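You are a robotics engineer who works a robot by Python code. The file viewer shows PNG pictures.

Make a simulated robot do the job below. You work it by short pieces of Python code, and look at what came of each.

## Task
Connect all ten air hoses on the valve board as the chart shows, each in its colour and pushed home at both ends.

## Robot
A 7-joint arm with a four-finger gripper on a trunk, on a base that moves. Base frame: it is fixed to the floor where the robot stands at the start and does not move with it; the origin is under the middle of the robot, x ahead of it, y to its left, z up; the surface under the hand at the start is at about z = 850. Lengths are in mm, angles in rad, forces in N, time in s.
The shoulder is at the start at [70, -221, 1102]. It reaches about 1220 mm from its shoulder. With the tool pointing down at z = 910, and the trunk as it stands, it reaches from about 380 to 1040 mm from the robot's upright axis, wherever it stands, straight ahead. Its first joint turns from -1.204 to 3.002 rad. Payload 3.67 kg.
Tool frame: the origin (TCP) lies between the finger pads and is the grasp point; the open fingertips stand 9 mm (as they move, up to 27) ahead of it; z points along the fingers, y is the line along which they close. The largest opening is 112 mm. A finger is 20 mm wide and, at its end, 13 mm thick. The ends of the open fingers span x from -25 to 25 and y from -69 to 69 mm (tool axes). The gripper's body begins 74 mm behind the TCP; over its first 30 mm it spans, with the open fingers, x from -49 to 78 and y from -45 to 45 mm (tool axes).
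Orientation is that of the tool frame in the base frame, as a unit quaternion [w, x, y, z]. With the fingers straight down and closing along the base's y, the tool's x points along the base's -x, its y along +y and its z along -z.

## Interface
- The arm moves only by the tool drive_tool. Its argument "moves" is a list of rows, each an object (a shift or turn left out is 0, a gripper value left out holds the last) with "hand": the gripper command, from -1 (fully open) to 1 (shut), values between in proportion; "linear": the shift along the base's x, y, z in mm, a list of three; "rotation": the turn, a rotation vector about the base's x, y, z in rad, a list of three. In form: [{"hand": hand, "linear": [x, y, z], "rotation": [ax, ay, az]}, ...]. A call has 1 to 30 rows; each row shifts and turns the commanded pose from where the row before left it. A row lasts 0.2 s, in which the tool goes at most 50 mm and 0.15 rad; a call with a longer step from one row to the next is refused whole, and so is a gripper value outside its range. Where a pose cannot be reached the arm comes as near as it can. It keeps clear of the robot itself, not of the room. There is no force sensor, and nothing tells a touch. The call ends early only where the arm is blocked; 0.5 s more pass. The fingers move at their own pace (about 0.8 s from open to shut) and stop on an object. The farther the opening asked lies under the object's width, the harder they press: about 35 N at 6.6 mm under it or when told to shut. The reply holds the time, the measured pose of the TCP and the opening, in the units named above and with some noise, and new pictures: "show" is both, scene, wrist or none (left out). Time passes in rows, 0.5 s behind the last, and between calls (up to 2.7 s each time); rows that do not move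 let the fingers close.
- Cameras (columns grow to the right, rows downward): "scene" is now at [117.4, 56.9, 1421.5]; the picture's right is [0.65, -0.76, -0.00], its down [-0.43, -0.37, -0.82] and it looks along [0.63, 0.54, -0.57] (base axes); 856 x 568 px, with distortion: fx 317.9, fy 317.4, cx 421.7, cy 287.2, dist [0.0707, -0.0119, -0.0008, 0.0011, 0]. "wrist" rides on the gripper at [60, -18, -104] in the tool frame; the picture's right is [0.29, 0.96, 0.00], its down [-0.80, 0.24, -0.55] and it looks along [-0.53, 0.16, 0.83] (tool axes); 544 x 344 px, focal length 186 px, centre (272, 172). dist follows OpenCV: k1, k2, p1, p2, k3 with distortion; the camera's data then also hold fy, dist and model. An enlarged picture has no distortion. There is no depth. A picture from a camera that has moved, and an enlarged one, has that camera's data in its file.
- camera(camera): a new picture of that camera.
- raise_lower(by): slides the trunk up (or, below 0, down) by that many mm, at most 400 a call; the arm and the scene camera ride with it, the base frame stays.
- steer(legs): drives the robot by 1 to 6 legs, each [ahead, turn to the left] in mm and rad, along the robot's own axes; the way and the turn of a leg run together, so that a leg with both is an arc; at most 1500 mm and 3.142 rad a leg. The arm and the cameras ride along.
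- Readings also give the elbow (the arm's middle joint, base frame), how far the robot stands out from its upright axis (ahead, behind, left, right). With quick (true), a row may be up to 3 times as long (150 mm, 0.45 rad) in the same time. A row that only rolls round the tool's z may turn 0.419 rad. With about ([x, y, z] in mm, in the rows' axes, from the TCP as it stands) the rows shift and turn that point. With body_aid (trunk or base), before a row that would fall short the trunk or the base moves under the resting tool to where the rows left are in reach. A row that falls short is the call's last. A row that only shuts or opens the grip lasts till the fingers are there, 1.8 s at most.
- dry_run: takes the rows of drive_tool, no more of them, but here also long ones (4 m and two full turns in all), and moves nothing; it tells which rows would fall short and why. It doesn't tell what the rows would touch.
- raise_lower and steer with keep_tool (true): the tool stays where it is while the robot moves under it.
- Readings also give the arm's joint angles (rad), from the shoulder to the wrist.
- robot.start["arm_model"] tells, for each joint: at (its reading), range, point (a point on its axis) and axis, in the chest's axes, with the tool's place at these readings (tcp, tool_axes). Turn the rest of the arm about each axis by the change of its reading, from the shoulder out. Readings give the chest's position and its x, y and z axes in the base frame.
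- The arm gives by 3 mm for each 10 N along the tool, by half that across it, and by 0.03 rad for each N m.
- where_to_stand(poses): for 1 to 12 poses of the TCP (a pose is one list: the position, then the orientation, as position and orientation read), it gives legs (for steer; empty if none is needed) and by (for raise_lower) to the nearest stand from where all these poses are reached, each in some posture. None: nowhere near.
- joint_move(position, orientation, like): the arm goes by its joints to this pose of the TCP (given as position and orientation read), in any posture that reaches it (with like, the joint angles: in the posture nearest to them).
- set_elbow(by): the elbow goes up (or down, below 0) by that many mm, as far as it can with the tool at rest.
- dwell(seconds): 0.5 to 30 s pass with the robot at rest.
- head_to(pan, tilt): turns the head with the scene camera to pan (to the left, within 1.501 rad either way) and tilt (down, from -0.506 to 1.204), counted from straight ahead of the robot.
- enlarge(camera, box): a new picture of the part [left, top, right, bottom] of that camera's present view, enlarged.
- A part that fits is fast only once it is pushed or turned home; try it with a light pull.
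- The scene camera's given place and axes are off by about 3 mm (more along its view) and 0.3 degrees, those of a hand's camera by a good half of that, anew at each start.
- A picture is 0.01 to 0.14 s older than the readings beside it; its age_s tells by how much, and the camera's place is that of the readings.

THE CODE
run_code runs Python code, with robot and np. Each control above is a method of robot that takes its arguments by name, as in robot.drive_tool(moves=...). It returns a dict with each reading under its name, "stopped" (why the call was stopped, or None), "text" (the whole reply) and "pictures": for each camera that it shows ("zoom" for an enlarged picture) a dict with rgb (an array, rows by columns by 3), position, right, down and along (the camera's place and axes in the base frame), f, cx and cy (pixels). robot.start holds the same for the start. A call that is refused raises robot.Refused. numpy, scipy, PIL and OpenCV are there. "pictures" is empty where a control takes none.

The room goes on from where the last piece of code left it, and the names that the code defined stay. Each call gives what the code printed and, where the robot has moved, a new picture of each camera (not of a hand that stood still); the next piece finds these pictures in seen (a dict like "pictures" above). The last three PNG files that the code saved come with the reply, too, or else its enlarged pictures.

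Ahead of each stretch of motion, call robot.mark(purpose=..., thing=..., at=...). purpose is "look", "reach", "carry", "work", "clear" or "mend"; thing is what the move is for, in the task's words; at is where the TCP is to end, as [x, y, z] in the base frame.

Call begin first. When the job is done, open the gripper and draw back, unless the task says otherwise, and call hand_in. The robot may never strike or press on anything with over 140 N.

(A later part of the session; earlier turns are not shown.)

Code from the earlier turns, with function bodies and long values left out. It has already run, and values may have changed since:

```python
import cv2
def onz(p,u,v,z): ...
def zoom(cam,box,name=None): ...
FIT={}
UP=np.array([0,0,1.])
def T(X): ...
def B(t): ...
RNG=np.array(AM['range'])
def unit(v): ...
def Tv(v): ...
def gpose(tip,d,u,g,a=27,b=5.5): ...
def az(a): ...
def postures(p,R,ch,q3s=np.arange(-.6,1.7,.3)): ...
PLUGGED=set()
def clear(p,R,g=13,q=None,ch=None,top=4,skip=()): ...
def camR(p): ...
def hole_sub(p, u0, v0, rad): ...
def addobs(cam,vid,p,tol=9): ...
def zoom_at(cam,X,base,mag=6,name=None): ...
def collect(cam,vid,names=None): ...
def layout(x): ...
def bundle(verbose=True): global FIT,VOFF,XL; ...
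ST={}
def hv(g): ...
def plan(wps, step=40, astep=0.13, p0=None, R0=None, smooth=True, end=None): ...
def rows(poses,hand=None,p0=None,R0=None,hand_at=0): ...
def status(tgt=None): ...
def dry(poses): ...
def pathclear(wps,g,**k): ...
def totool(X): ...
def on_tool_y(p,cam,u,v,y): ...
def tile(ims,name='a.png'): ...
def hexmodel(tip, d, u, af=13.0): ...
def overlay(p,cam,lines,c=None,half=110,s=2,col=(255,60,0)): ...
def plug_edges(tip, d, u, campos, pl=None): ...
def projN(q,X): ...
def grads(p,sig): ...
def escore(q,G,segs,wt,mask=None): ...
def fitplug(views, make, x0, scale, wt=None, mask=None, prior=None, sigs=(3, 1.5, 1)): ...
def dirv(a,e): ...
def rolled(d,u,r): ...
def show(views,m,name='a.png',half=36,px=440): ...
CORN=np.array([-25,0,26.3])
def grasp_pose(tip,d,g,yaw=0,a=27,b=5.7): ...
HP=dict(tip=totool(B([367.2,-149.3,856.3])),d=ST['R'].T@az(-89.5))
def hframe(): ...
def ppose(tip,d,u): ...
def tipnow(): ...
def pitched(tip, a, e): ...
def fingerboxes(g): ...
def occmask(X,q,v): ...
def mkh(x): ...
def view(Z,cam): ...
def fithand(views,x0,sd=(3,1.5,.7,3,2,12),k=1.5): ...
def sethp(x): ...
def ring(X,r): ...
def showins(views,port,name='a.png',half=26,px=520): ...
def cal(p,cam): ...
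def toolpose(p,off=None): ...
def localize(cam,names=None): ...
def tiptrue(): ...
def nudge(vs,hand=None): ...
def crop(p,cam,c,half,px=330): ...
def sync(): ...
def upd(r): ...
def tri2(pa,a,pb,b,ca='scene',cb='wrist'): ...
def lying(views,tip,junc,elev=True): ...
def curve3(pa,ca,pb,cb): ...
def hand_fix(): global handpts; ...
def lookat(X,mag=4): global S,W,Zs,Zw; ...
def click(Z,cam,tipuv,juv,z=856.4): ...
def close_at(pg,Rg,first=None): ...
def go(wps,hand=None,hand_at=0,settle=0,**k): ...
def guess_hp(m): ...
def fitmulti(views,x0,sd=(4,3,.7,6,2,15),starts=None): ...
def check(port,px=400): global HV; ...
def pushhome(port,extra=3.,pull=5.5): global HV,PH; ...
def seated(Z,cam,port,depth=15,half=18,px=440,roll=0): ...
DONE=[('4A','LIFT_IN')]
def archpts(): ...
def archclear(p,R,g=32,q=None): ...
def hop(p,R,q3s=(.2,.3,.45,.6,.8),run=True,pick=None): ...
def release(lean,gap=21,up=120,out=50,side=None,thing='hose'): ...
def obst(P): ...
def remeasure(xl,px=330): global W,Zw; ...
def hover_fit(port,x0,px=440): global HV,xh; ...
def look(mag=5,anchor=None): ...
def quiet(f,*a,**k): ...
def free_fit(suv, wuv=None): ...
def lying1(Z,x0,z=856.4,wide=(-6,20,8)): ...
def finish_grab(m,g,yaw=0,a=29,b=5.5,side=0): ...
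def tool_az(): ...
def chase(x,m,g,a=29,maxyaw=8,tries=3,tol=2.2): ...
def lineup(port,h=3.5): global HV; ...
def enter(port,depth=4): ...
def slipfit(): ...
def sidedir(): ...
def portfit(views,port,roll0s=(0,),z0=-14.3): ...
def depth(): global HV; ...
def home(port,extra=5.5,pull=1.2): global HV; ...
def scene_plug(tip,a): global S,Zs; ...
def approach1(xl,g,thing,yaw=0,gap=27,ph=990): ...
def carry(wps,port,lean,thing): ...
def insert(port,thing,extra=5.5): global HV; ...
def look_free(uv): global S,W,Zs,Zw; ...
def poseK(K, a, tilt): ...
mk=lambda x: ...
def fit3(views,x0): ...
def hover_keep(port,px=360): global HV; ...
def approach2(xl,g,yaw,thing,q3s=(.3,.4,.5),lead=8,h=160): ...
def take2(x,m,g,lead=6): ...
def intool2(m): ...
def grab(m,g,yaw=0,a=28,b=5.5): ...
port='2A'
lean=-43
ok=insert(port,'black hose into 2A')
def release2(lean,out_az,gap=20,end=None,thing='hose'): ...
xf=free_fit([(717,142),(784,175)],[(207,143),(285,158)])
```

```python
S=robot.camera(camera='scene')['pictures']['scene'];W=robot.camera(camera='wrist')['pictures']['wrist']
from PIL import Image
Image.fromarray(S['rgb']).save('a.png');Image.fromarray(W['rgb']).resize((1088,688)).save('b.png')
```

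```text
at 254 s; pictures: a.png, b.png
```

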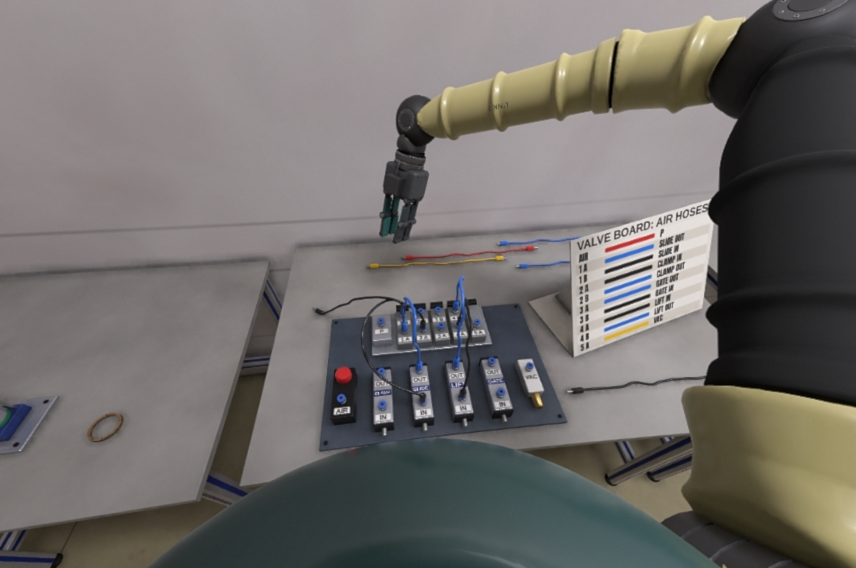

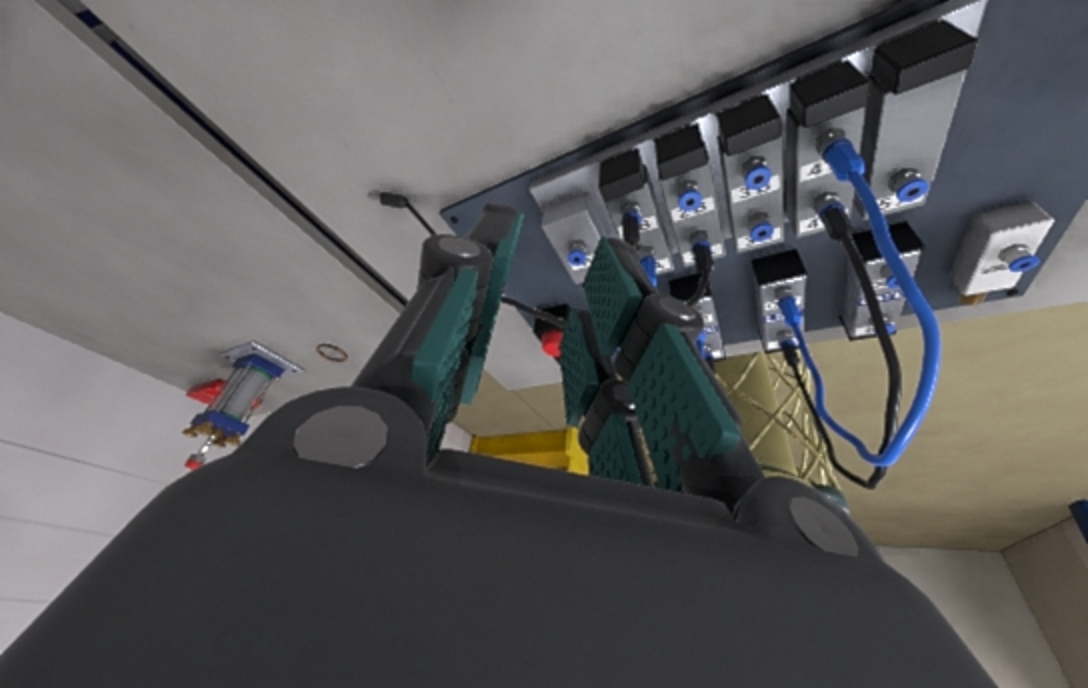

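```python
xl=[xf[0],xf[1],xf[3]]
for g in (33,38,42):
  for yaw in (0,5,9):
    pg,Rg=grasp_pose(B([xl[0],xl[1],856.5]),az(xl[2]),g,yaw,a=29,b=5.3);print(g,yaw,T(pg),clear(pg,Rg,30),archclear(pg,Rg))
Z=zoom('scene',[295,260,515,440],'a.png')
```

```text
33 0 [350.89 280.59 886.49] [(0.8, 'A', 'table'), (21.5, 'wrist', 'P'), (21.8, 'knuck', 'board'), (21.8, 'knuck', 'table')] 23
33 5 [351.5  280.18 886.49] [(0.8, 'A', 'table'), (19.3, 'wrist', 'P'), (19.9, 'knuck', 'board'), (20.0, 'A', 'board')] 14
33 9 [352.01 279.9  886.49] [(0.8, 'A', 'table'), (18.6, 'knuck', 'board'), (18.8, 'A', 'board'), (19.3, 'wrist', 'P')] 7
38 0 [352.73 283.1  887.09] [(0.8, 'A', 'table'), (24.4, 'Bf', 'table'), (24.6, 'A', 'board'), (24.6, 'knuck', 'table')] 35
38 5 [353.11 282.84 887.09] [(0.8, 'A', 'table'), (22.9, 'A', 'board'), (23.1, 'knuck', 'board'), (24.4, 'Bf', 'table')] 27
38 9 [353.44 282.66 887.09] [(0.8, 'A', 'table'), (21.8, 'A', 'board'), (21.9, 'knuck', 'board'), (24.4, 'Bf', 'table')] 21
42 0 [354.22 285.13 887.38] [(0.7, 'A', 'table'), (23.0, 'Bf', 'table'), (26.8, 'A', 'board'), (26.8, 'knuck', 'table')] 46
42 5 [354.42 284.99 887.38] [(0.7, 'A', 'table'), (23.0, 'Bf', 'table'), (25.2, 'A', 'board'), (25.7, 'knuck', 'board')] 40
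42 9 [354.59 284.89 887.38] [(0.7, 'A', 'table'), (23.0, 'Bf', 'table'), (24.1, 'A', 'board'), (24.5, 'knuck', 'board')] 36
at 254 s; pictures: a.png
```

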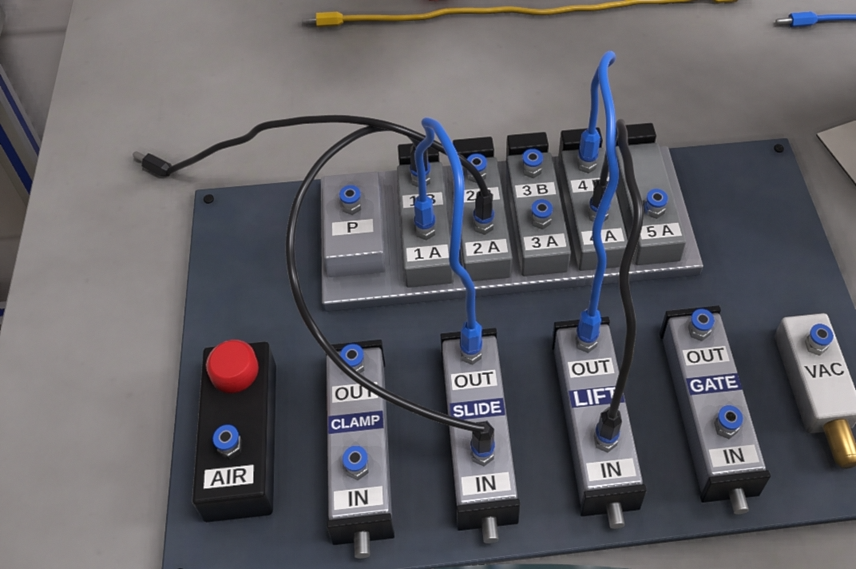

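```python
if approach2(xl,42,2,'free plug of the black hose from 2A'):
    x,m=remeasure(xl,330)
```

```text
[(0.7, 'A', 'table'), (23.0, 'Bf', 'table'), (26.2, 'A', 'board'), (26.7, 'knuck', 'board')] arch 43
hop to [ 2.33 -0.23  0.5   1.89  2.54 -0.35  0.08] clear (147.2, 'A', '1B') arch [113, 114, 126, 141, 149, 154, 150, 149, 144, 133, 121] [[385.0, 59.0, 1111.0], [382.0, 145.0, 1089.0], [376.0, 213.0, 1068.0], [372.0, 262.0, 1052.0], [370.0, 293.0, 1044.0], [372.0, 309.0, 1047.0]]
t=257.5 T=[ 373.3  309.4 1048.2] gap=27.7 q=[ 2.35 -0.24  0.49  1.89  2.52 -0.36  0.12] elb=[ 106.   -8. 1605.] stopped=None err=[1.28 0.19 0.79] rot=[-0.09 -0.15  0.11]
every row is in reach
t=259.4 T=[358.6 288.9 898.5] gap=27.7 q=[ 2.11 -0.32  0.37  1.85  2.62 -0.55 -0.03] elb=[ 162.   24. 1503.] stopped=None err=[-0.48 -2.6   0.11] rot=[-0.04  0.48 -0.  ]
arch now 37
lying [371.25 312.03  53.5    5.87] 57.9
ahead 23.5 side -3.3 corner z 862.3
at 259 s; pictures: scene, wrist, a.png
```

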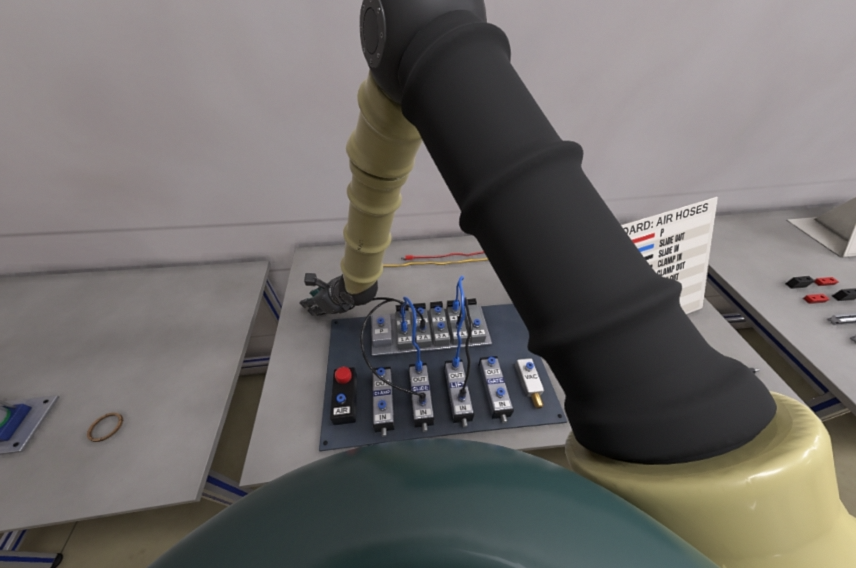

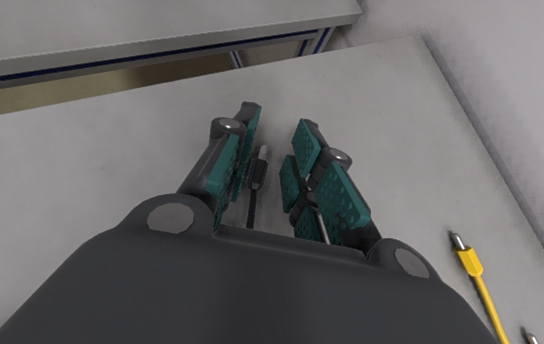

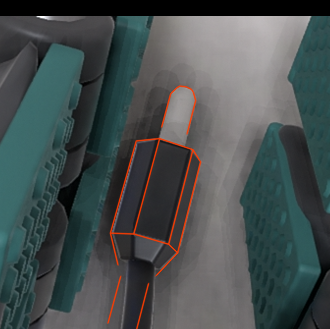

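```python
x,m,x0=take2(x,m,42,lead=3)
print(x0)
```

```text
[(28.3, 'A', 'board'), (28.7, 'knuck', 'board')]
t=260.3 T=[353.7 290.8 887.7] gap=27.7 q=[ 2.07 -0.3   0.39  1.85  2.67 -0.56 -0.12] elb=[ 175.   14. 1485.] stopped=None err=[-0.49  1.96  0.32] rot=[-0.06 -0.03 -0.35]
lying [370.7  312.92  53.31   6.44] 48.7
ahead 25.1 side 0.4 corner z 851.5
adjust [-1.63 -3.02 -0.62]
t=261.1 T=[352.  286.7 888.5] gap=15.3 q=[ 2.07 -0.29  0.39  1.86  2.66 -0.56 -0.12] elb=[ 179.   11. 1490.] stopped=None
corner z 852.3
[29.47  3.07  0.   42.06  0.    0.  ]
[np.float64(29.465255203753838), np.float64(3.0717206218829824), 0, np.float64(42.05572244164872), 0, 0]
at 261 s; pictures: scene, wrist, a.png
```

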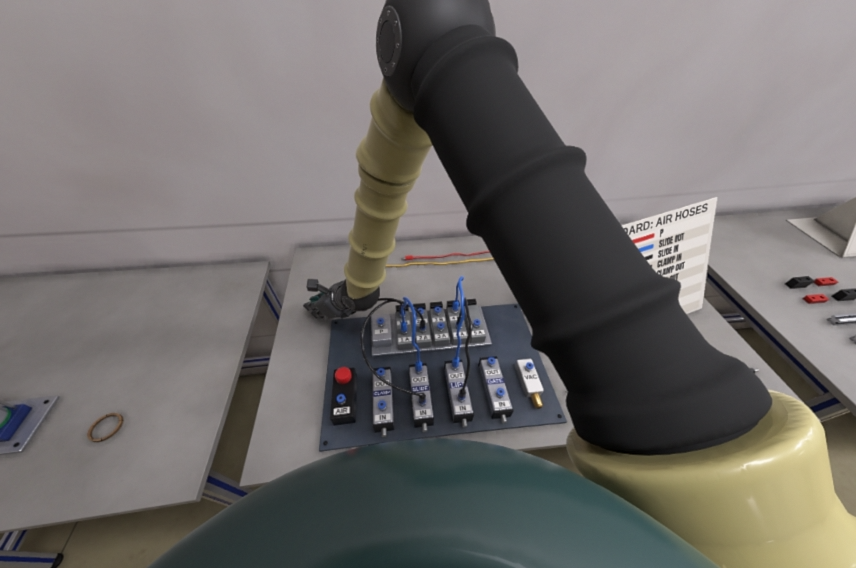

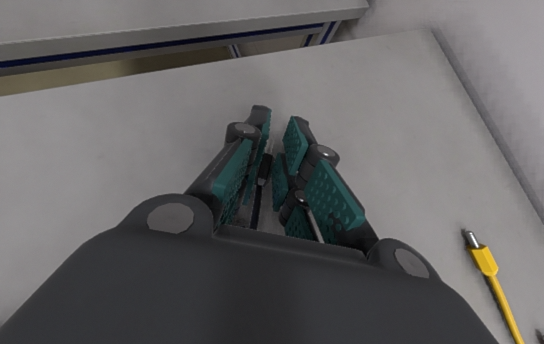

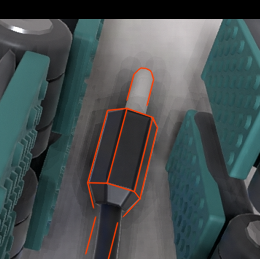

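```python
print(CORN)
for lean in (60,75,90,100,110,120,135,150):
    p,R=ppose(FIT['CLAMP_IN']-15*UP,-UP,az(lean));print(lean,T(p),clear(p,R,15,top=4),archclear(p,R,15))
    print('    ',[(q.round(2).tolist(),round(m_,2)) for q,m_,e in postures(p,R,ST['ch'],(.4,)) if m_>.05])
```

```text
[-25.    0.   26.3]
60 [ 68.93 148.71 928.44] [(0.1, 'Bf', 'cyl'), (4.5, 'A', 'CLAMP_IN'), (11.8, 'Bf', 'CLAMP_IN'), (12.8, 'Bf', 'air')] 75
     []
75 [ 60.95 152.01 928.44] [(4.0, 'Bf', 'cyl'), (4.5, 'A', 'CLAMP_IN'), (11.8, 'Bf', 'CLAMP_IN'), (13.1, 'Bf', 'air')] 80
     []
90 [ 52.38 153.14 928.44] [(4.5, 'A', 'CLAMP_IN'), (8.3, 'Bf', 'cyl'), (11.8, 'Bf', 'CLAMP_IN'), (14.8, 'knuck', 'AIR')] 83
     []
100 [ 46.63 152.64 928.44] [(4.5, 'A', 'CLAMP_IN'), (5.6, 'Bf', 'cyl'), (11.8, 'Bf', 'CLAMP_IN'), (11.9, 'knuck', 'AIR')] 81
     []
110 [ 41.06 151.15 928.44] [(2.2, 'Bf', 'cyl'), (4.5, 'A', 'CLAMP_IN'), (11.8, 'Bf', 'CLAMP_IN'), (12.8, 'Bf', 'air')] 79
     []
120 [ 35.83 148.71 928.44] [(0.1, 'Bf', 'cyl'), (4.5, 'A', 'CLAMP_IN'), (11.8, 'Bf', 'CLAMP_IN'), (12.8, 'Bf', 'air')] 76
     []
135 [ 28.97 143.44 928.44] [(0.1, 'Bf', 'cyl'), (4.5, 'A', 'CLAMP_IN'), (11.8, 'Bf', 'CLAMP_IN'), (15.1, 'Bf', 'air')] 72
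     []
150 [ 23.71 136.59 928.44] [(0.1, 'Bf', 'cyl'), (4.5, 'A', 'CLAMP_IN'), (11.8, 'Bf', 'CLAMP_IN'), (20.2, 'A', 'cyl')] 69
     []
at 261 s; pictures: none, as the robot has not moved
```

```python
port='CLAMP_IN';lean=90
p,R=ppose(FIT[port]-15*UP,-UP,az(lean))
for q,m_,e in postures(p,R,ST['ch'],np.arange(-.3,1.6,.15)): print(q.round(2),round(m_,2),e.round())
print(RNG, T(ST['ch'][0]) if isinstance(ST['ch'],(tuple,list)) else ST['ch'])
tip0=ST['p']+ST['R']@HP['tip'];print(T(tip0))
wps=[pitched(B([366,308,895]),55,4)+(20,),pitched(B([320,300,960]),65,25),pitched(B([200,265,985]),85,60),pitched(B([90,175,975]),90,85),ppose(FIT[port]+35*UP,-UP,az(lean)),ppose(FIT[port]+13*UP,-UP,az(lean))+(20,)]
print(dry(plan(wps)))
```

```text
[ 2.28 -0.53  0.75  2.05  2.31  1.04  0.12] -0.13 [  78.  134. 1543.]
[ 2.28 -0.53  0.75  2.05 -0.83 -1.04 -3.02] -0.13 [  78.  134. 1543.]
[ 1.97 -0.27  0.9   2.05  2.    1.38  0.36] 0.13 [ 190.   14. 1453.]
[ 1.97 -0.27  0.9   2.05 -1.14 -1.38 -2.78] 0.13 [ 190.   14. 1453.]
[ 1.74 -0.11  1.05  2.05  1.84  1.66  0.47] 0.29 [ 235.  -63. 1349.]
[ 1.74 -0.11  1.05  2.05 -1.31 -1.66 -2.68] 0.29 [ 235.  -63. 1349.]
[ 1.53 -0.01  1.2   2.05  1.71  1.91  0.52] 0.1 [ 244. -113. 1246.]
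[ 1.53 -0.01  1.2   2.05 -1.43 -1.91 -2.62] 0.1 [ 244. -113. 1246.]
[1.33 0.05 1.35 2.05 1.6  2.13 0.54] -0.13 [ 229. -143. 1148.]
[ 1.33  0.05  1.35  2.05 -1.54 -2.13 -2.6 ] -0.13 [ 229. -143. 1148.]
[1.13 0.08 1.5  2.05 1.48 2.34 0.53] -0.34 [ 196. -157. 1058.]
[ 1.13  0.08  1.5   2.05 -1.66 -2.34 -2.61] -0.34 [ 196. -157. 1058.]
[[-1.15  2.97]
 [-0.4   2.57]
 [-2.57  2.57]
 [ 0.03  2.51]
 [-2.86  2.86]
 [-2.01  2.01]
 [-3.    3.  ]] [-342.06   77.18 1280.3 ]
[369.94 313.42 855.4 ]
every row is in reach
at 261 s; pictures: scene, wrist
```

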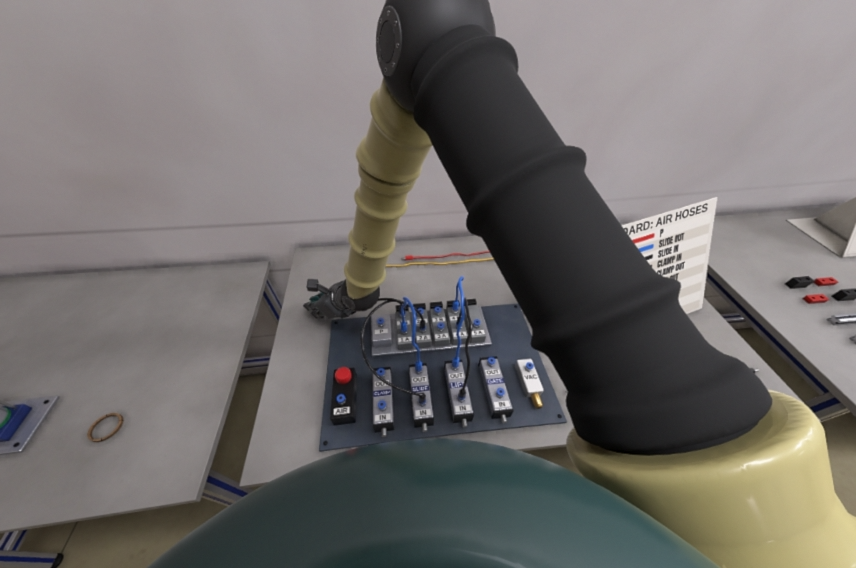

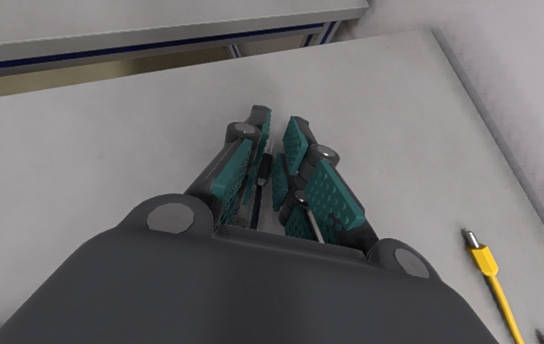

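```python
if carry(wps,port,lean,'black hose from 2A to CLAMP IN'):
    hover_fit(port,x0)
```

```text
path (16.1, 'A', 'table') 17 arch [49, 79, 144, 164, 181, 180, 159, 108, 82]
every row is in reach
t=265.1 T=[ 52.4 156.1 953.3] gap=15.3 q=[ 1.99 -0.23  0.95  2.06  2.01  1.42  0.36] elb=[ 190.   -4. 1464.] stopped=None err=[-0.03  2.99 -3.12] rot=[ 0.51 -0.08  0.11]
  fit [26.37  3.32 -0.16 41.35  1.29 -2.93] 81.1
  fit [26.49  3.24 -0.35 41.8   1.98  1.28] 80.8
  fit [26.4   2.53 -0.02 36.64  2.13 -3.14] 78.1
  fit [28.36  3.42  0.35 41.21  0.19 -0.53] 71.9
tip rel [ 1.89  2.8  13.19] [ 0.02 -0.   -1.  ]
at 265 s; pictures: scene, wrist, a.png
```

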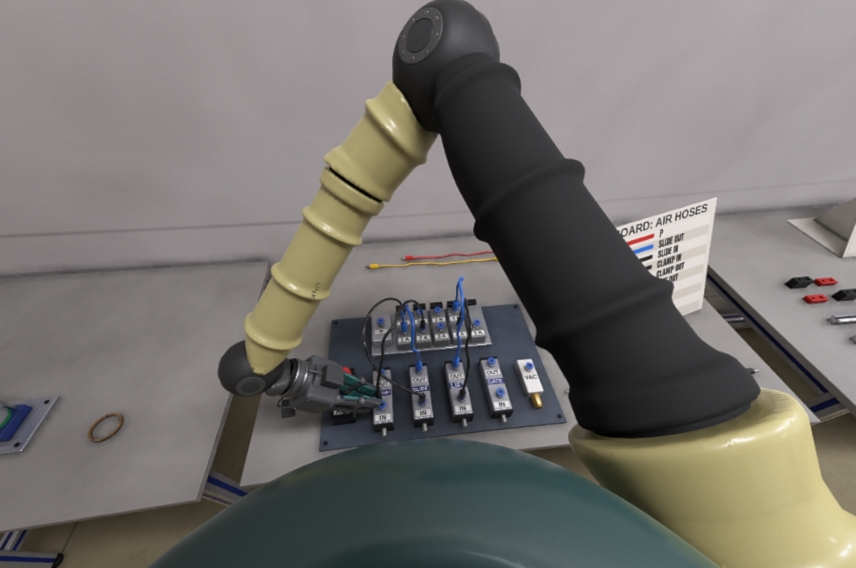

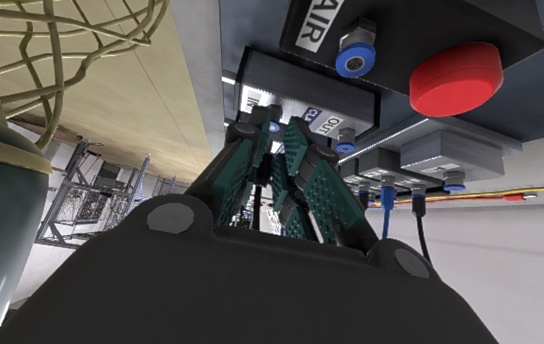

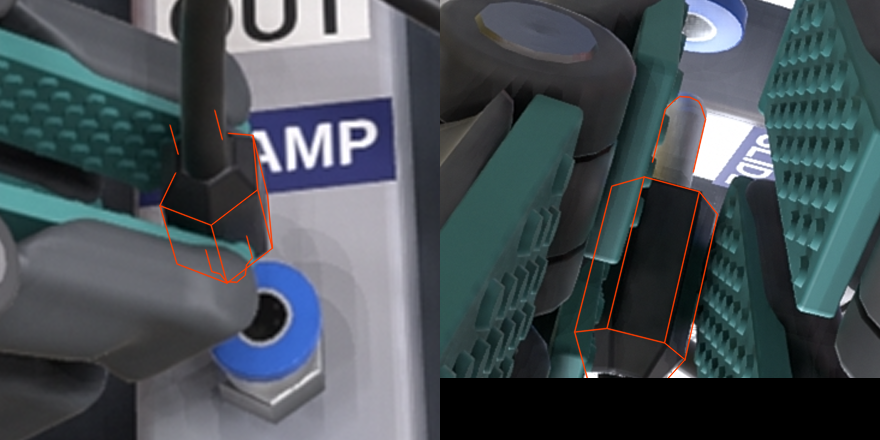

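```python
p,R=ppose(FIT[port]-15*UP,-UP,az(lean));c=clear(p,R,15.3,top=4);print(c)
if c[0][0]>1:
    ok=insert(port,'black hose plug into CLAMP IN');print(ok)
```

```text
[(2.5, 'A', 'CLAMP_IN'), (5.6, 'Bf', 'cyl'), (11.7, 'Bf', 'CLAMP_IN'), (13.6, 'knuck', 'AIR')]
clear [(2.4, 'A', 'CLAMP_IN'), (6.1, 'Bf', 'cyl'), (11.7, 'Bf', 'CLAMP_IN')]
lined up [-0.01  1.03  3.48]
entered: tip rel [-0.28 -0.31 -3.32] slip [ 0.28 -0.03 -0.18  0.33  0.79  0.55]
pushed: tip rel [ -0.18  -0.12 -13.9 ] over 6.6
pushed more: tip rel [  0.09  -0.43 -14.12] over 8.6
light pull: tip rel [ -0.23  -0.89 -14.08] rose 0.04
False
at 269 s; pictures: scene, wrist, a.png
```

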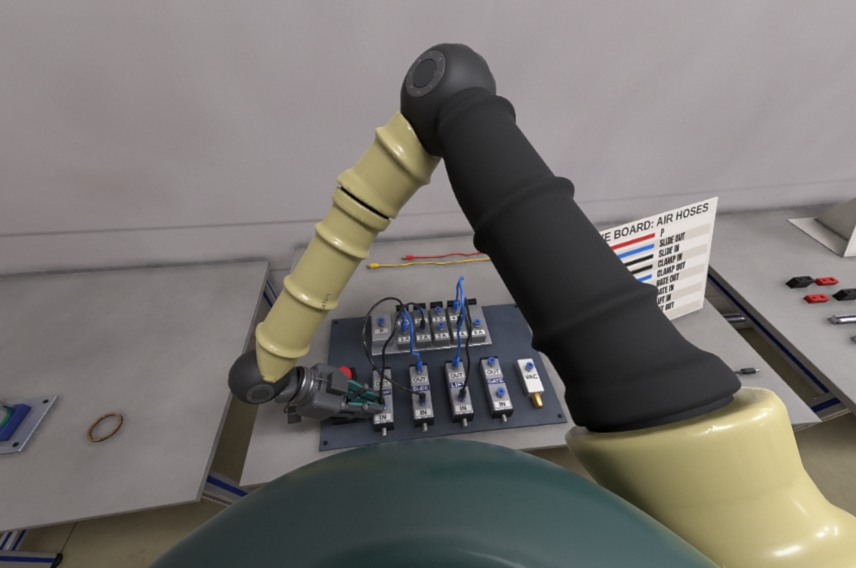

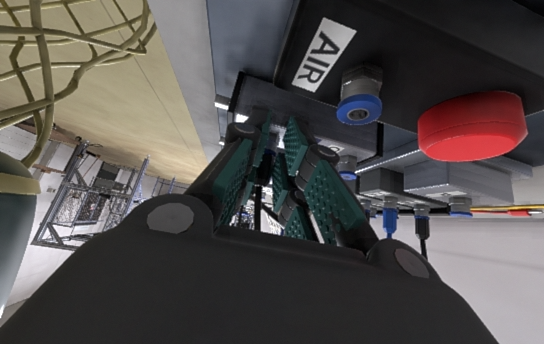

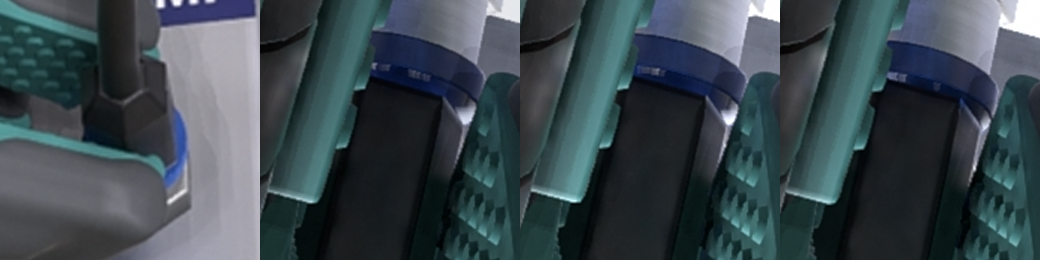

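```python
W=robot.camera(camera='wrist')['pictures']['wrist'];Z=zoom_at('wrist',FIT[port]+1*UP,W,10)
print(T(Z['position']),T(FIT[port]))
im=Z['rgb'].astype(float);im=(255*(im/255)**.55).astype(np.uint8)
Image.fromarray(im).resize((1088,688),Image.BICUBIC).save('a.png')
HV=look(6,port);print(slipfit());showins(HV,port,'b.png',half=20)
```

```text
[ 33.28 264.56 963.9 ] [ 52.38 120.03 911.19]
[ 0.22  0.01 -0.07  0.43  0.39  3.43]
at 269 s; pictures: a.png, b.png
```

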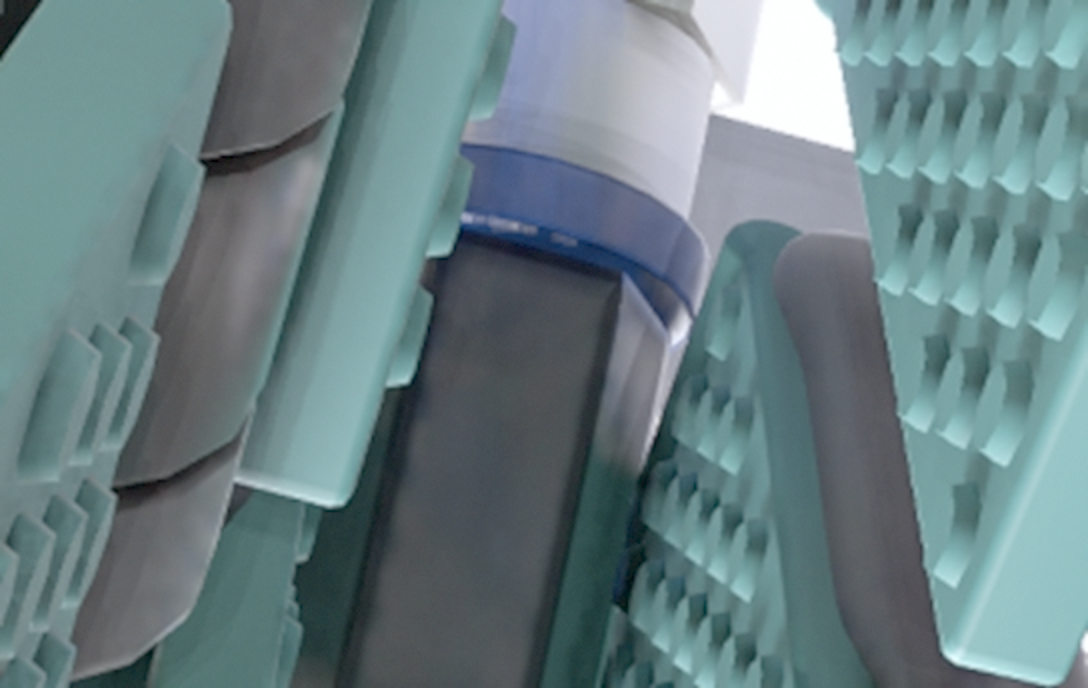

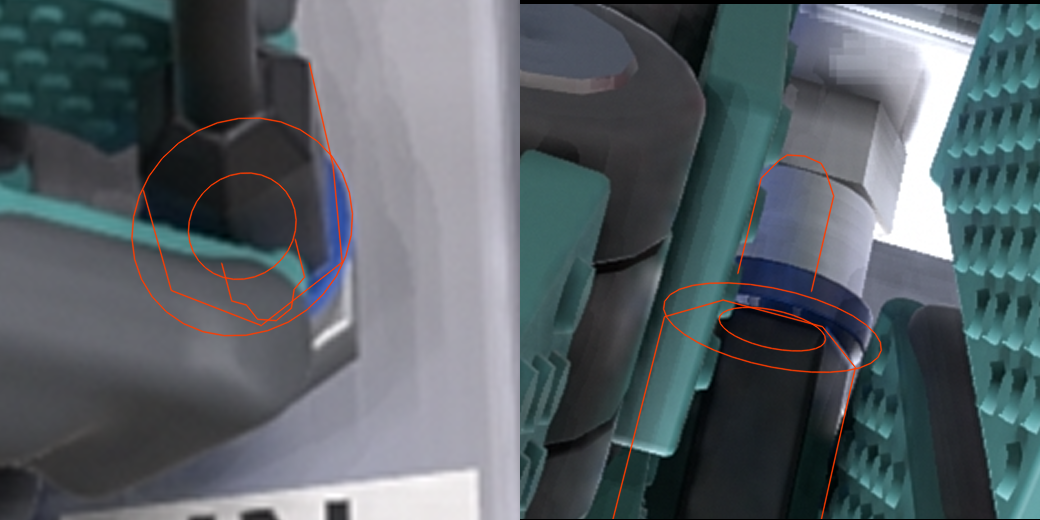

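```python
def sideview(ports,half=11,px=330,gam=.6,name='a.png'):
    W=robot.camera(camera='wrist')['pictures']['wrist'];ims=[]
    for k in ports:
        Z=zoom_at('wrist',FIT[k]+1*UP,W,10);v=T(Z['position'])-T(FIT[k]);print(k,'dist %.0f elev %.1f'%(np.linalg.norm(v),np.degrees(np.arcsin(v[2]/np.linalg.norm(v)))))
        # rectify: look straight at the port, world-up upright
        q=Z;a=unit(FIT[k]-q['position']);r=unit(np.cross(a,UP));u=np.cross(r,a)
        g=(np.arange(px)-px/2+.5)*2*half/px;X=FIT[k]+g[None,:,None]*r-g[:,None,None]*u
        D=X-np.array(q['position']);zz=D@np.array(q['along']);U=q['f']*(D@np.array(q['right']))/zz+q['cx'];V=q['f']*(D@np.array(q['down']))/zz+q['cy']
        im=cv2.remap(q['rgb'],U.astype(np.float32),V.astype(np.float32),cv2.INTER_CUBIC);ims.append((255*(im/255.)**gam).astype(np.uint8))
    tile(ims,name)
import cv2
sideview(['CLAMP_IN','1A','1B','CLAMP_OUT'])
```

```text
CLAMP_IN dist 155 elev 19.9
1A dist 287 elev 8.9
1B dist 324 elev 7.9
CLAMP_OUT dist 180 elev 17.0
at 269 s; pictures: a.png
```

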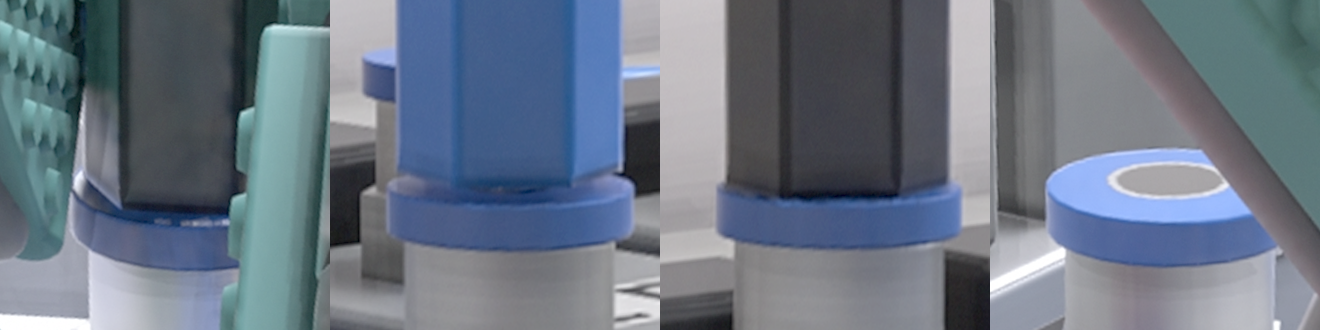

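```python
robot.mark(purpose='work',thing='black hose plug into CLAMP IN',at=(ST['p']-1*UP).tolist())
sdv=sidedir();print(Tv(sdv))
quiet(nudge,[-1.2*UP+5.5*(sdv*.7-UP),5.5*(sdv*.7-UP),0*UP]);HV=look(6,port);print(Tv(tiptrue()[0]-FIT[port]),Tv(tiptrue()[1]),slipfit())
sideview(['CLAMP_IN','1A'])
```

```text
[ 0.   -0.32  0.  ]
[ -0.06  -2.26 -14.54] [ 0.03 -0.03 -1.  ] [ 0.2   0.01 -0.08  0.3   1.08  2.31]
CLAMP_IN dist 154 elev 18.3
1A dist 287 elev 8.0
at 270 s; pictures: scene, wrist, a.png
```

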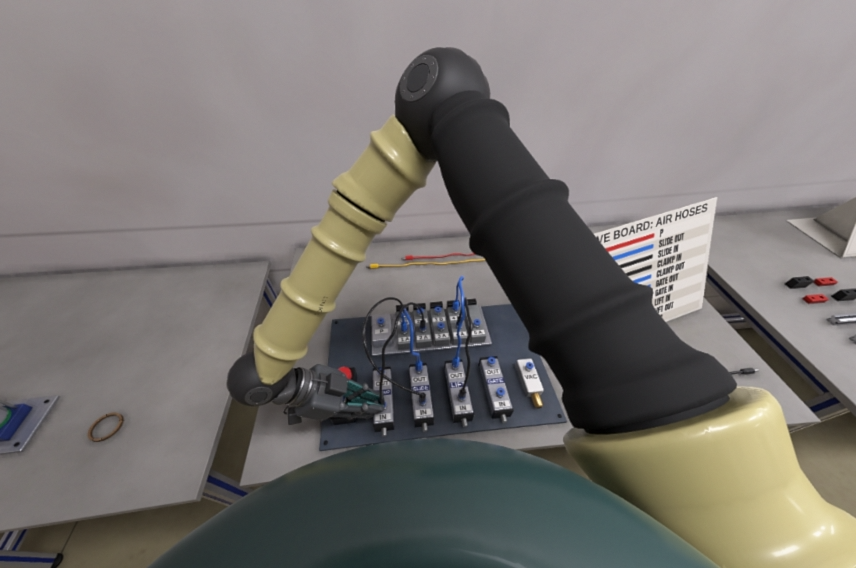

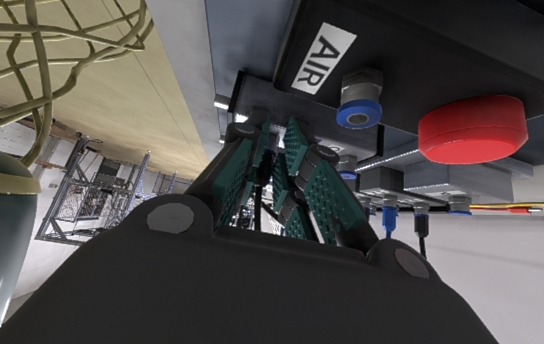

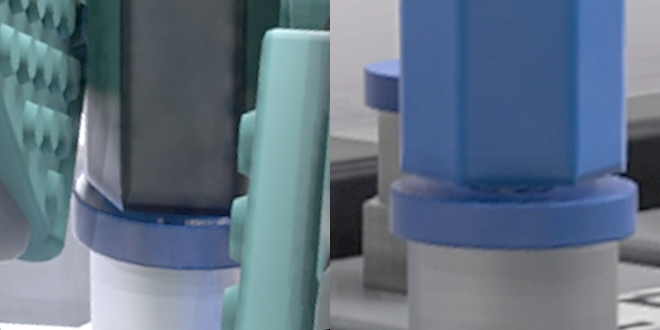

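```python
quiet(nudge,[(10.3*UP-11*sdv*.7)/2]*2);sideview(['CLAMP_IN','1A'],name='b.png')
PLUGGED.add('CLAMP_IN') if isinstance(PLUGGED,set) else PLUGGED.append('CLAMP_IN');DONE.append(('2A','CLAMP_IN'))
print(clear(ST['p'],ST['R'],21))
u=az(90);robot.mark(purpose='clear',thing='black hose at CLAMP IN',at=(ST['p']+45*UP+40*u).tolist())
r=robot.drive_tool(moves=[{'hand':hv(21)},{'linear':(14*UP+8*u).tolist()},{'linear':(25*UP+25*u).tolist(),'hand':hv(28)}]);upd(r);status()
sideview(['CLAMP_IN','SLIDE_IN','SLIDE_OUT','1A'])
```

```text
CLAMP_IN dist 155 elev 19.0
1A dist 288 elev 8.5
[(1.3, 'A', 'CLAMP_IN'), (5.2, 'Bf', 'cyl'), (12.3, 'Bf', 'CLAMP_IN'), (13.1, 'knuck', 'AIR')]
t=272.2 T=[ 50.9 183.2 964.2] gap=28.0 q=[ 1.95 -0.24  1.01  2.02  2.01  1.51  0.38] elb=[ 196.    1. 1448.] stopped=None
CLAMP_IN dist 198 elev 26.8
SLIDE_IN dist 276 elev 18.9
SLIDE_OUT dist 291 elev 17.9
1A dist 319 elev 14.8
at 272 s; pictures: scene, wrist, b.png, a.png
```

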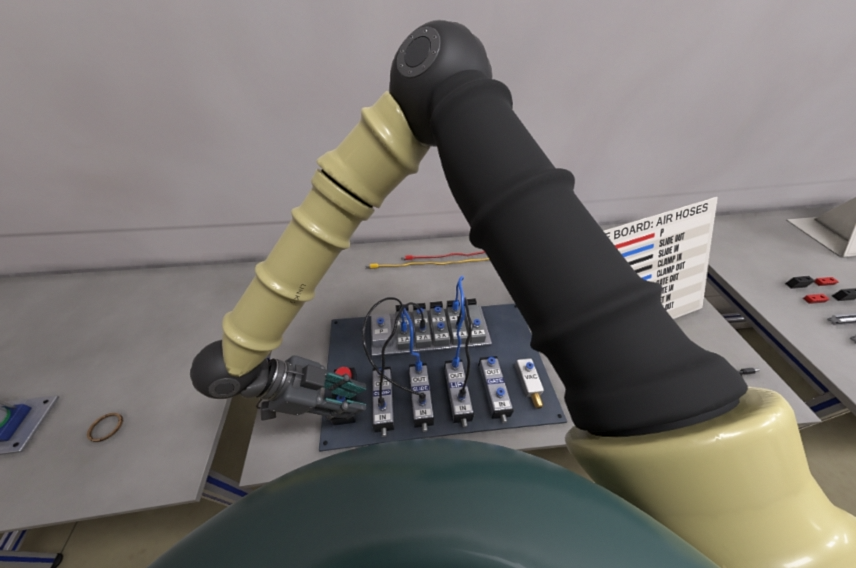

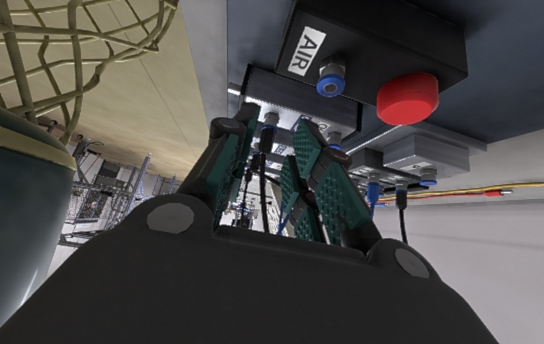

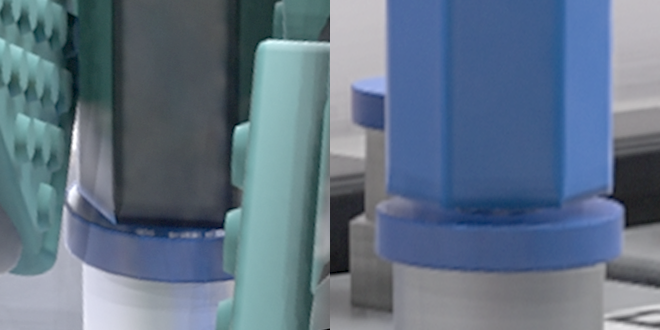

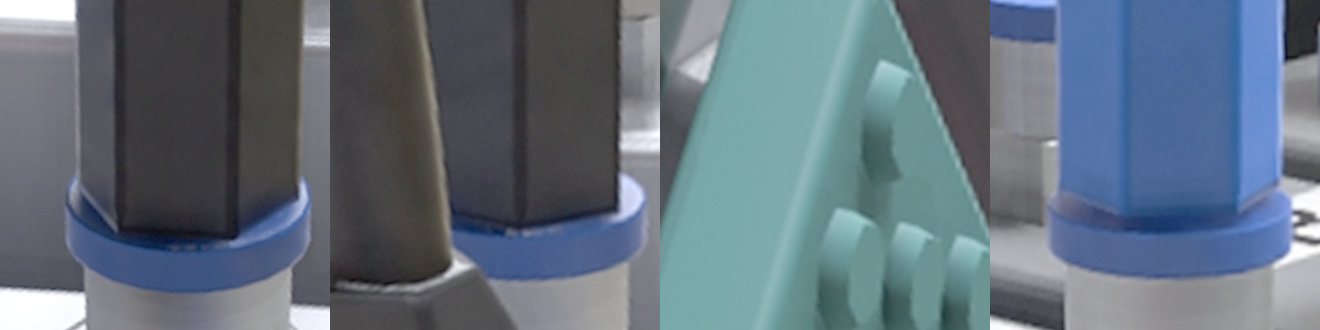

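```python
Z1=zoom('scene',[330,270,500,410],'a.png');Z2=zoom('wrist',[180,90,480,280],'b.png')
print(T(Z1['position']),T(Z2['position']))
```

```text
[-214.61   67.33 1578.3 ] [  32.18  295.89 1000.8 ]
at 272 s; pictures: a.png, b.png
```

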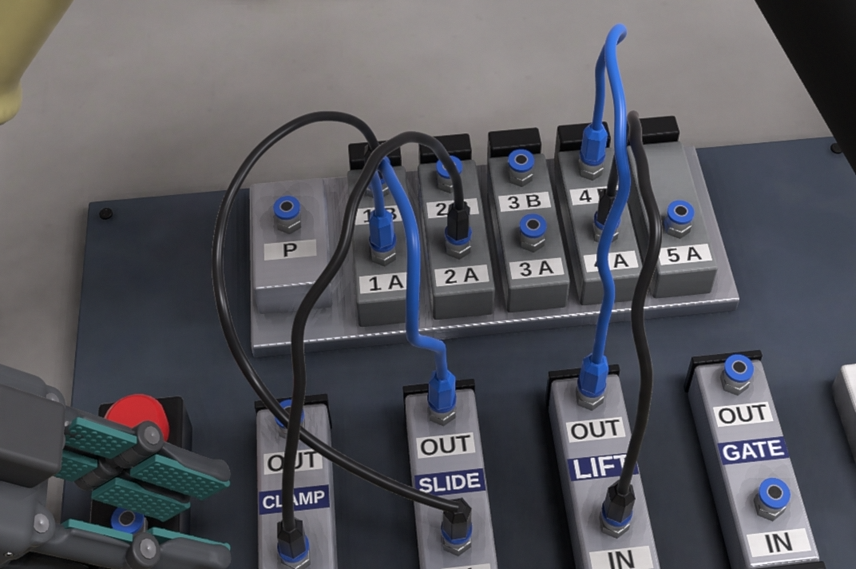

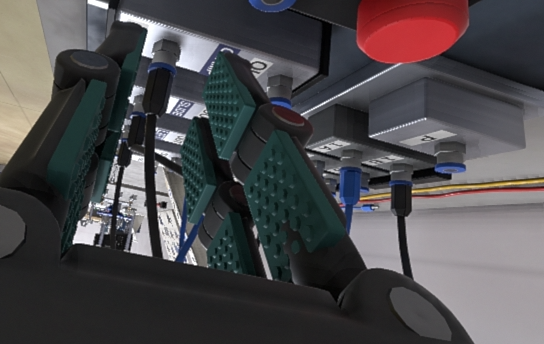

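```python
port='1A';g=28;u=az(90)
pg,Rg=gpose(FIT[port]-14.3*UP,-UP,u,g,a=29,b=5)
PLUGGED.discard('1A');print(T(pg),clear(pg,Rg,24));PLUGGED.add('1A')
wps=[(B([70,205,1020]),ST['R']),(B([150,195,1055]),Rg),(pg+55*u+85*UP,Rg),(pg+24*u+16*UP,Rg,25)]
print(pathclear(wps,26));print(dry(plan(wps)))
print([(q.round(2).tolist(),round(m_,2),e.round().tolist()) for q,m_,e in postures(pg,Rg,ST['ch'],(.4,.6,.8,1.)) if m_>.05 and q[4]>0])
```

```text
[229.67  89.02 945.41] [(4.6, 'Bf', 'P'), (9.1, 'A', '1A'), (11.0, 'Bf', 'valves'), (15.6, 'Bf', '1A')]
(6.7, 'Bf', 'P')
every row is in reach
[([2.21, -0.18, 0.6, 1.95, 2.1, 0.96, -0.12], np.float64(0.22), [151.0, -36.0, 1557.0]), ([2.03, 0.03, 0.8, 1.95, 1.86, 1.23, 0.02], np.float64(0.43), [202.0, -141.0, 1487.0]), ([1.84, 0.18, 1.0, 1.95, 1.69, 1.48, 0.07], np.float64(0.52), [227.0, -213.0, 1399.0])]
at 272 s; pictures: scene, wrist
```

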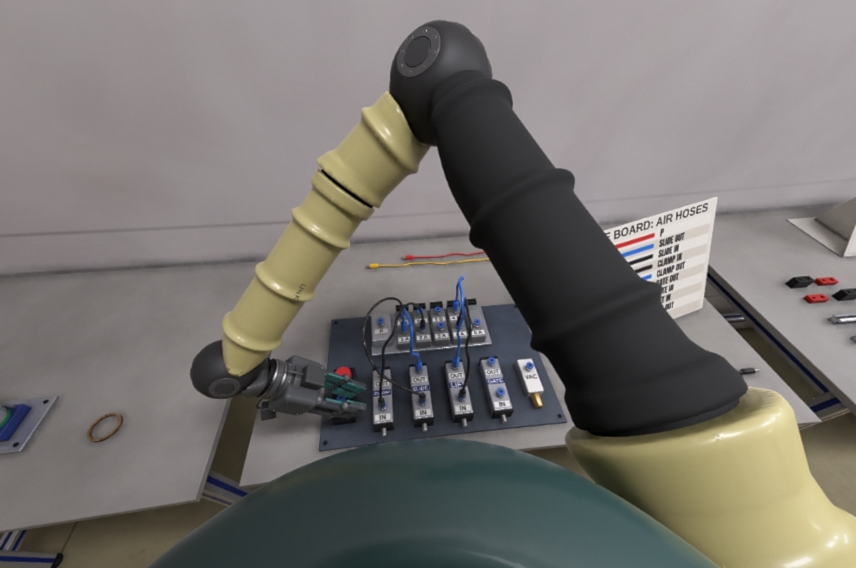

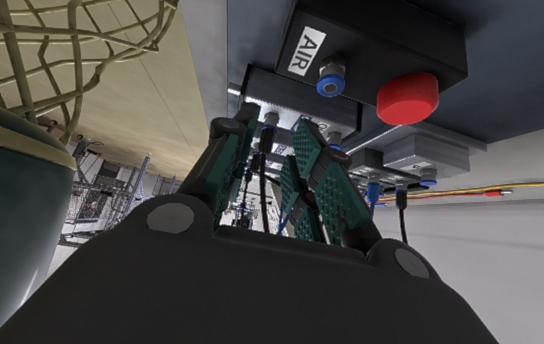

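```python
from scipy.optimize import minimize
def curve3(Z,pix,A,Bq,length=380,n=30,z0=1000,cam='scene'):
    q=cal(Z,cam);pix=np.array(pix,float);s=np.r_[0,np.cumsum(np.linalg.norm(np.diff(pix,axis=0),axis=1))]
    from scipy.interpolate import PchipInterpolator
    f=PchipInterpolator(s,pix);ss=np.linspace(0,s[-1],n+2)[1:-1];uv=f(ss)
    C=np.array(q['position']);D=np.array([unit(onz(q,u_,v_,900)-C) for u_,v_ in uv])
    def pts(z): return np.vstack([A-10*UP,A,C+D*((z-C[2])/D[:,2])[:,None],Bq,Bq-10*UP])
    def E(z):
        P=pts(z);d=np.diff(P,axis=0);l=np.linalg.norm(d,axis=1);t=d/l[:,None];k=((np.diff(t,axis=0)**2).sum(1)/((l[1:]+l[:-1])/2));k[0]*=.05;k[-1]*=.05
        return 1e3*k.sum()+.5*(l[1:-1].sum()-length)**2
    z=minimize(E,940+(z0-940)*np.sin(np.linspace(.2,np.pi-.2,n))**.5,method='L-BFGS-B').x;return pts(z)[1:-1]
c1=curve3(Z1,[(381,165),(368,135),(325,115),(260,150),(218,250),(240,365),(300,432),(400,490),(455,505)],FIT['1B']+27*UP,FIT['SLIDE_IN']+27*UP)
c2=curve3(Z1,[(459,203),(452,165),(410,137),(365,178),(340,255),(302,320),(293,430),(288,522)],FIT['2A']+27*UP,FIT['CLAMP_IN']+27*UP,z0=1080)
print(np.array([T(p) for p in c1[::2]]).round());print(np.array([T(p) for p in c2[::2]]).round())
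```

```text
[[ 280.   59.  946.]
 [ 273.   66.  971.]
 [ 259.   88. 1005.]
 [ 237.  109. 1020.]
 [ 217.  125. 1025.]
 [ 194.  136. 1025.]
 [ 171.  143. 1021.]
 [ 151.  144. 1015.]
 [ 131.  141. 1007.]
 [ 113.  137.  999.]
 [  98.  128.  991.]
 [  85.  114.  982.]
 [  74.   99.  973.]
 [  65.   83.  964.]
 [  58.   65.  954.]
 [  53.   46.  944.]]
[[ 230.   14.  946.]
 [ 223.   17.  990.]
 [ 212.   30. 1029.]
 [ 192.   47. 1062.]
 [ 167.   61. 1078.]
 [ 148.   70. 1081.]
 [ 132.   76. 1080.]
 [ 118.   81. 1075.]
 [ 108.   90. 1068.]
 [ 100.   99. 1060.]
 [  91.  103. 1048.]
 [  83.  106. 1034.]
 [  74.  109. 1018.]
 [  67.  112.  999.]
 [  61.  115.  978.]
 [  55.  118.  953.]]
at 272 s; pictures: none, as the robot has not moved
```

```python
port='1A';g=33;lean=101;u=az(lean)
pg,Rg=gpose(FIT[port]-14.3*UP,-UP,u,g,a=29.5,b=5)
PLUGGED.discard('1A');print(T(pg),clear(pg,Rg,24));PLUGGED.add('1A')
wps=[(B([85,222,988]),ST['R']),(B([170,215,985]),Rg),(pg+75*u+28*UP,Rg),(pg+22*u+10*UP,Rg,25)]
print(pathclear(wps,26));t=dry(plan(wps));print(t)
robot.mark(purpose='mend',thing='blue plug in 1A, standing a little proud',at=pg.tolist())
if 'every row' in t:
    go(wps,settle=1,hand=hv(24))
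    Z1=zoom('scene',[330,270,500,410],'b.png');sideview(['1A','1B','2A','4A'])
```

```text
[223.89  89.33 942.86] [(7.3, 'Bf', 'P'), (7.7, 'Bf', 'valves'), (8.3, 'A', '1A'), (14.4, 'Bf', '1A')]
(5.9, 'Bf', 'P')
every row is in reach
t=274.3 T=[219.1 112.6 953.1] gap=23.9 q=[ 1.95  0.02  0.91  1.96  1.72  1.42 -0.02] elb=[ 217. -135. 1454.] stopped=None err=[-0.63  1.67  0.26] rot=[ 0.3  -0.24 -0.12]
1A dist 183 elev 28.7
1B dist 202 elev 25.7
2A dist 223 elev 23.2
4A dist 307 elev 16.6
at 274 s; pictures: scene, wrist, b.png, a.png
```

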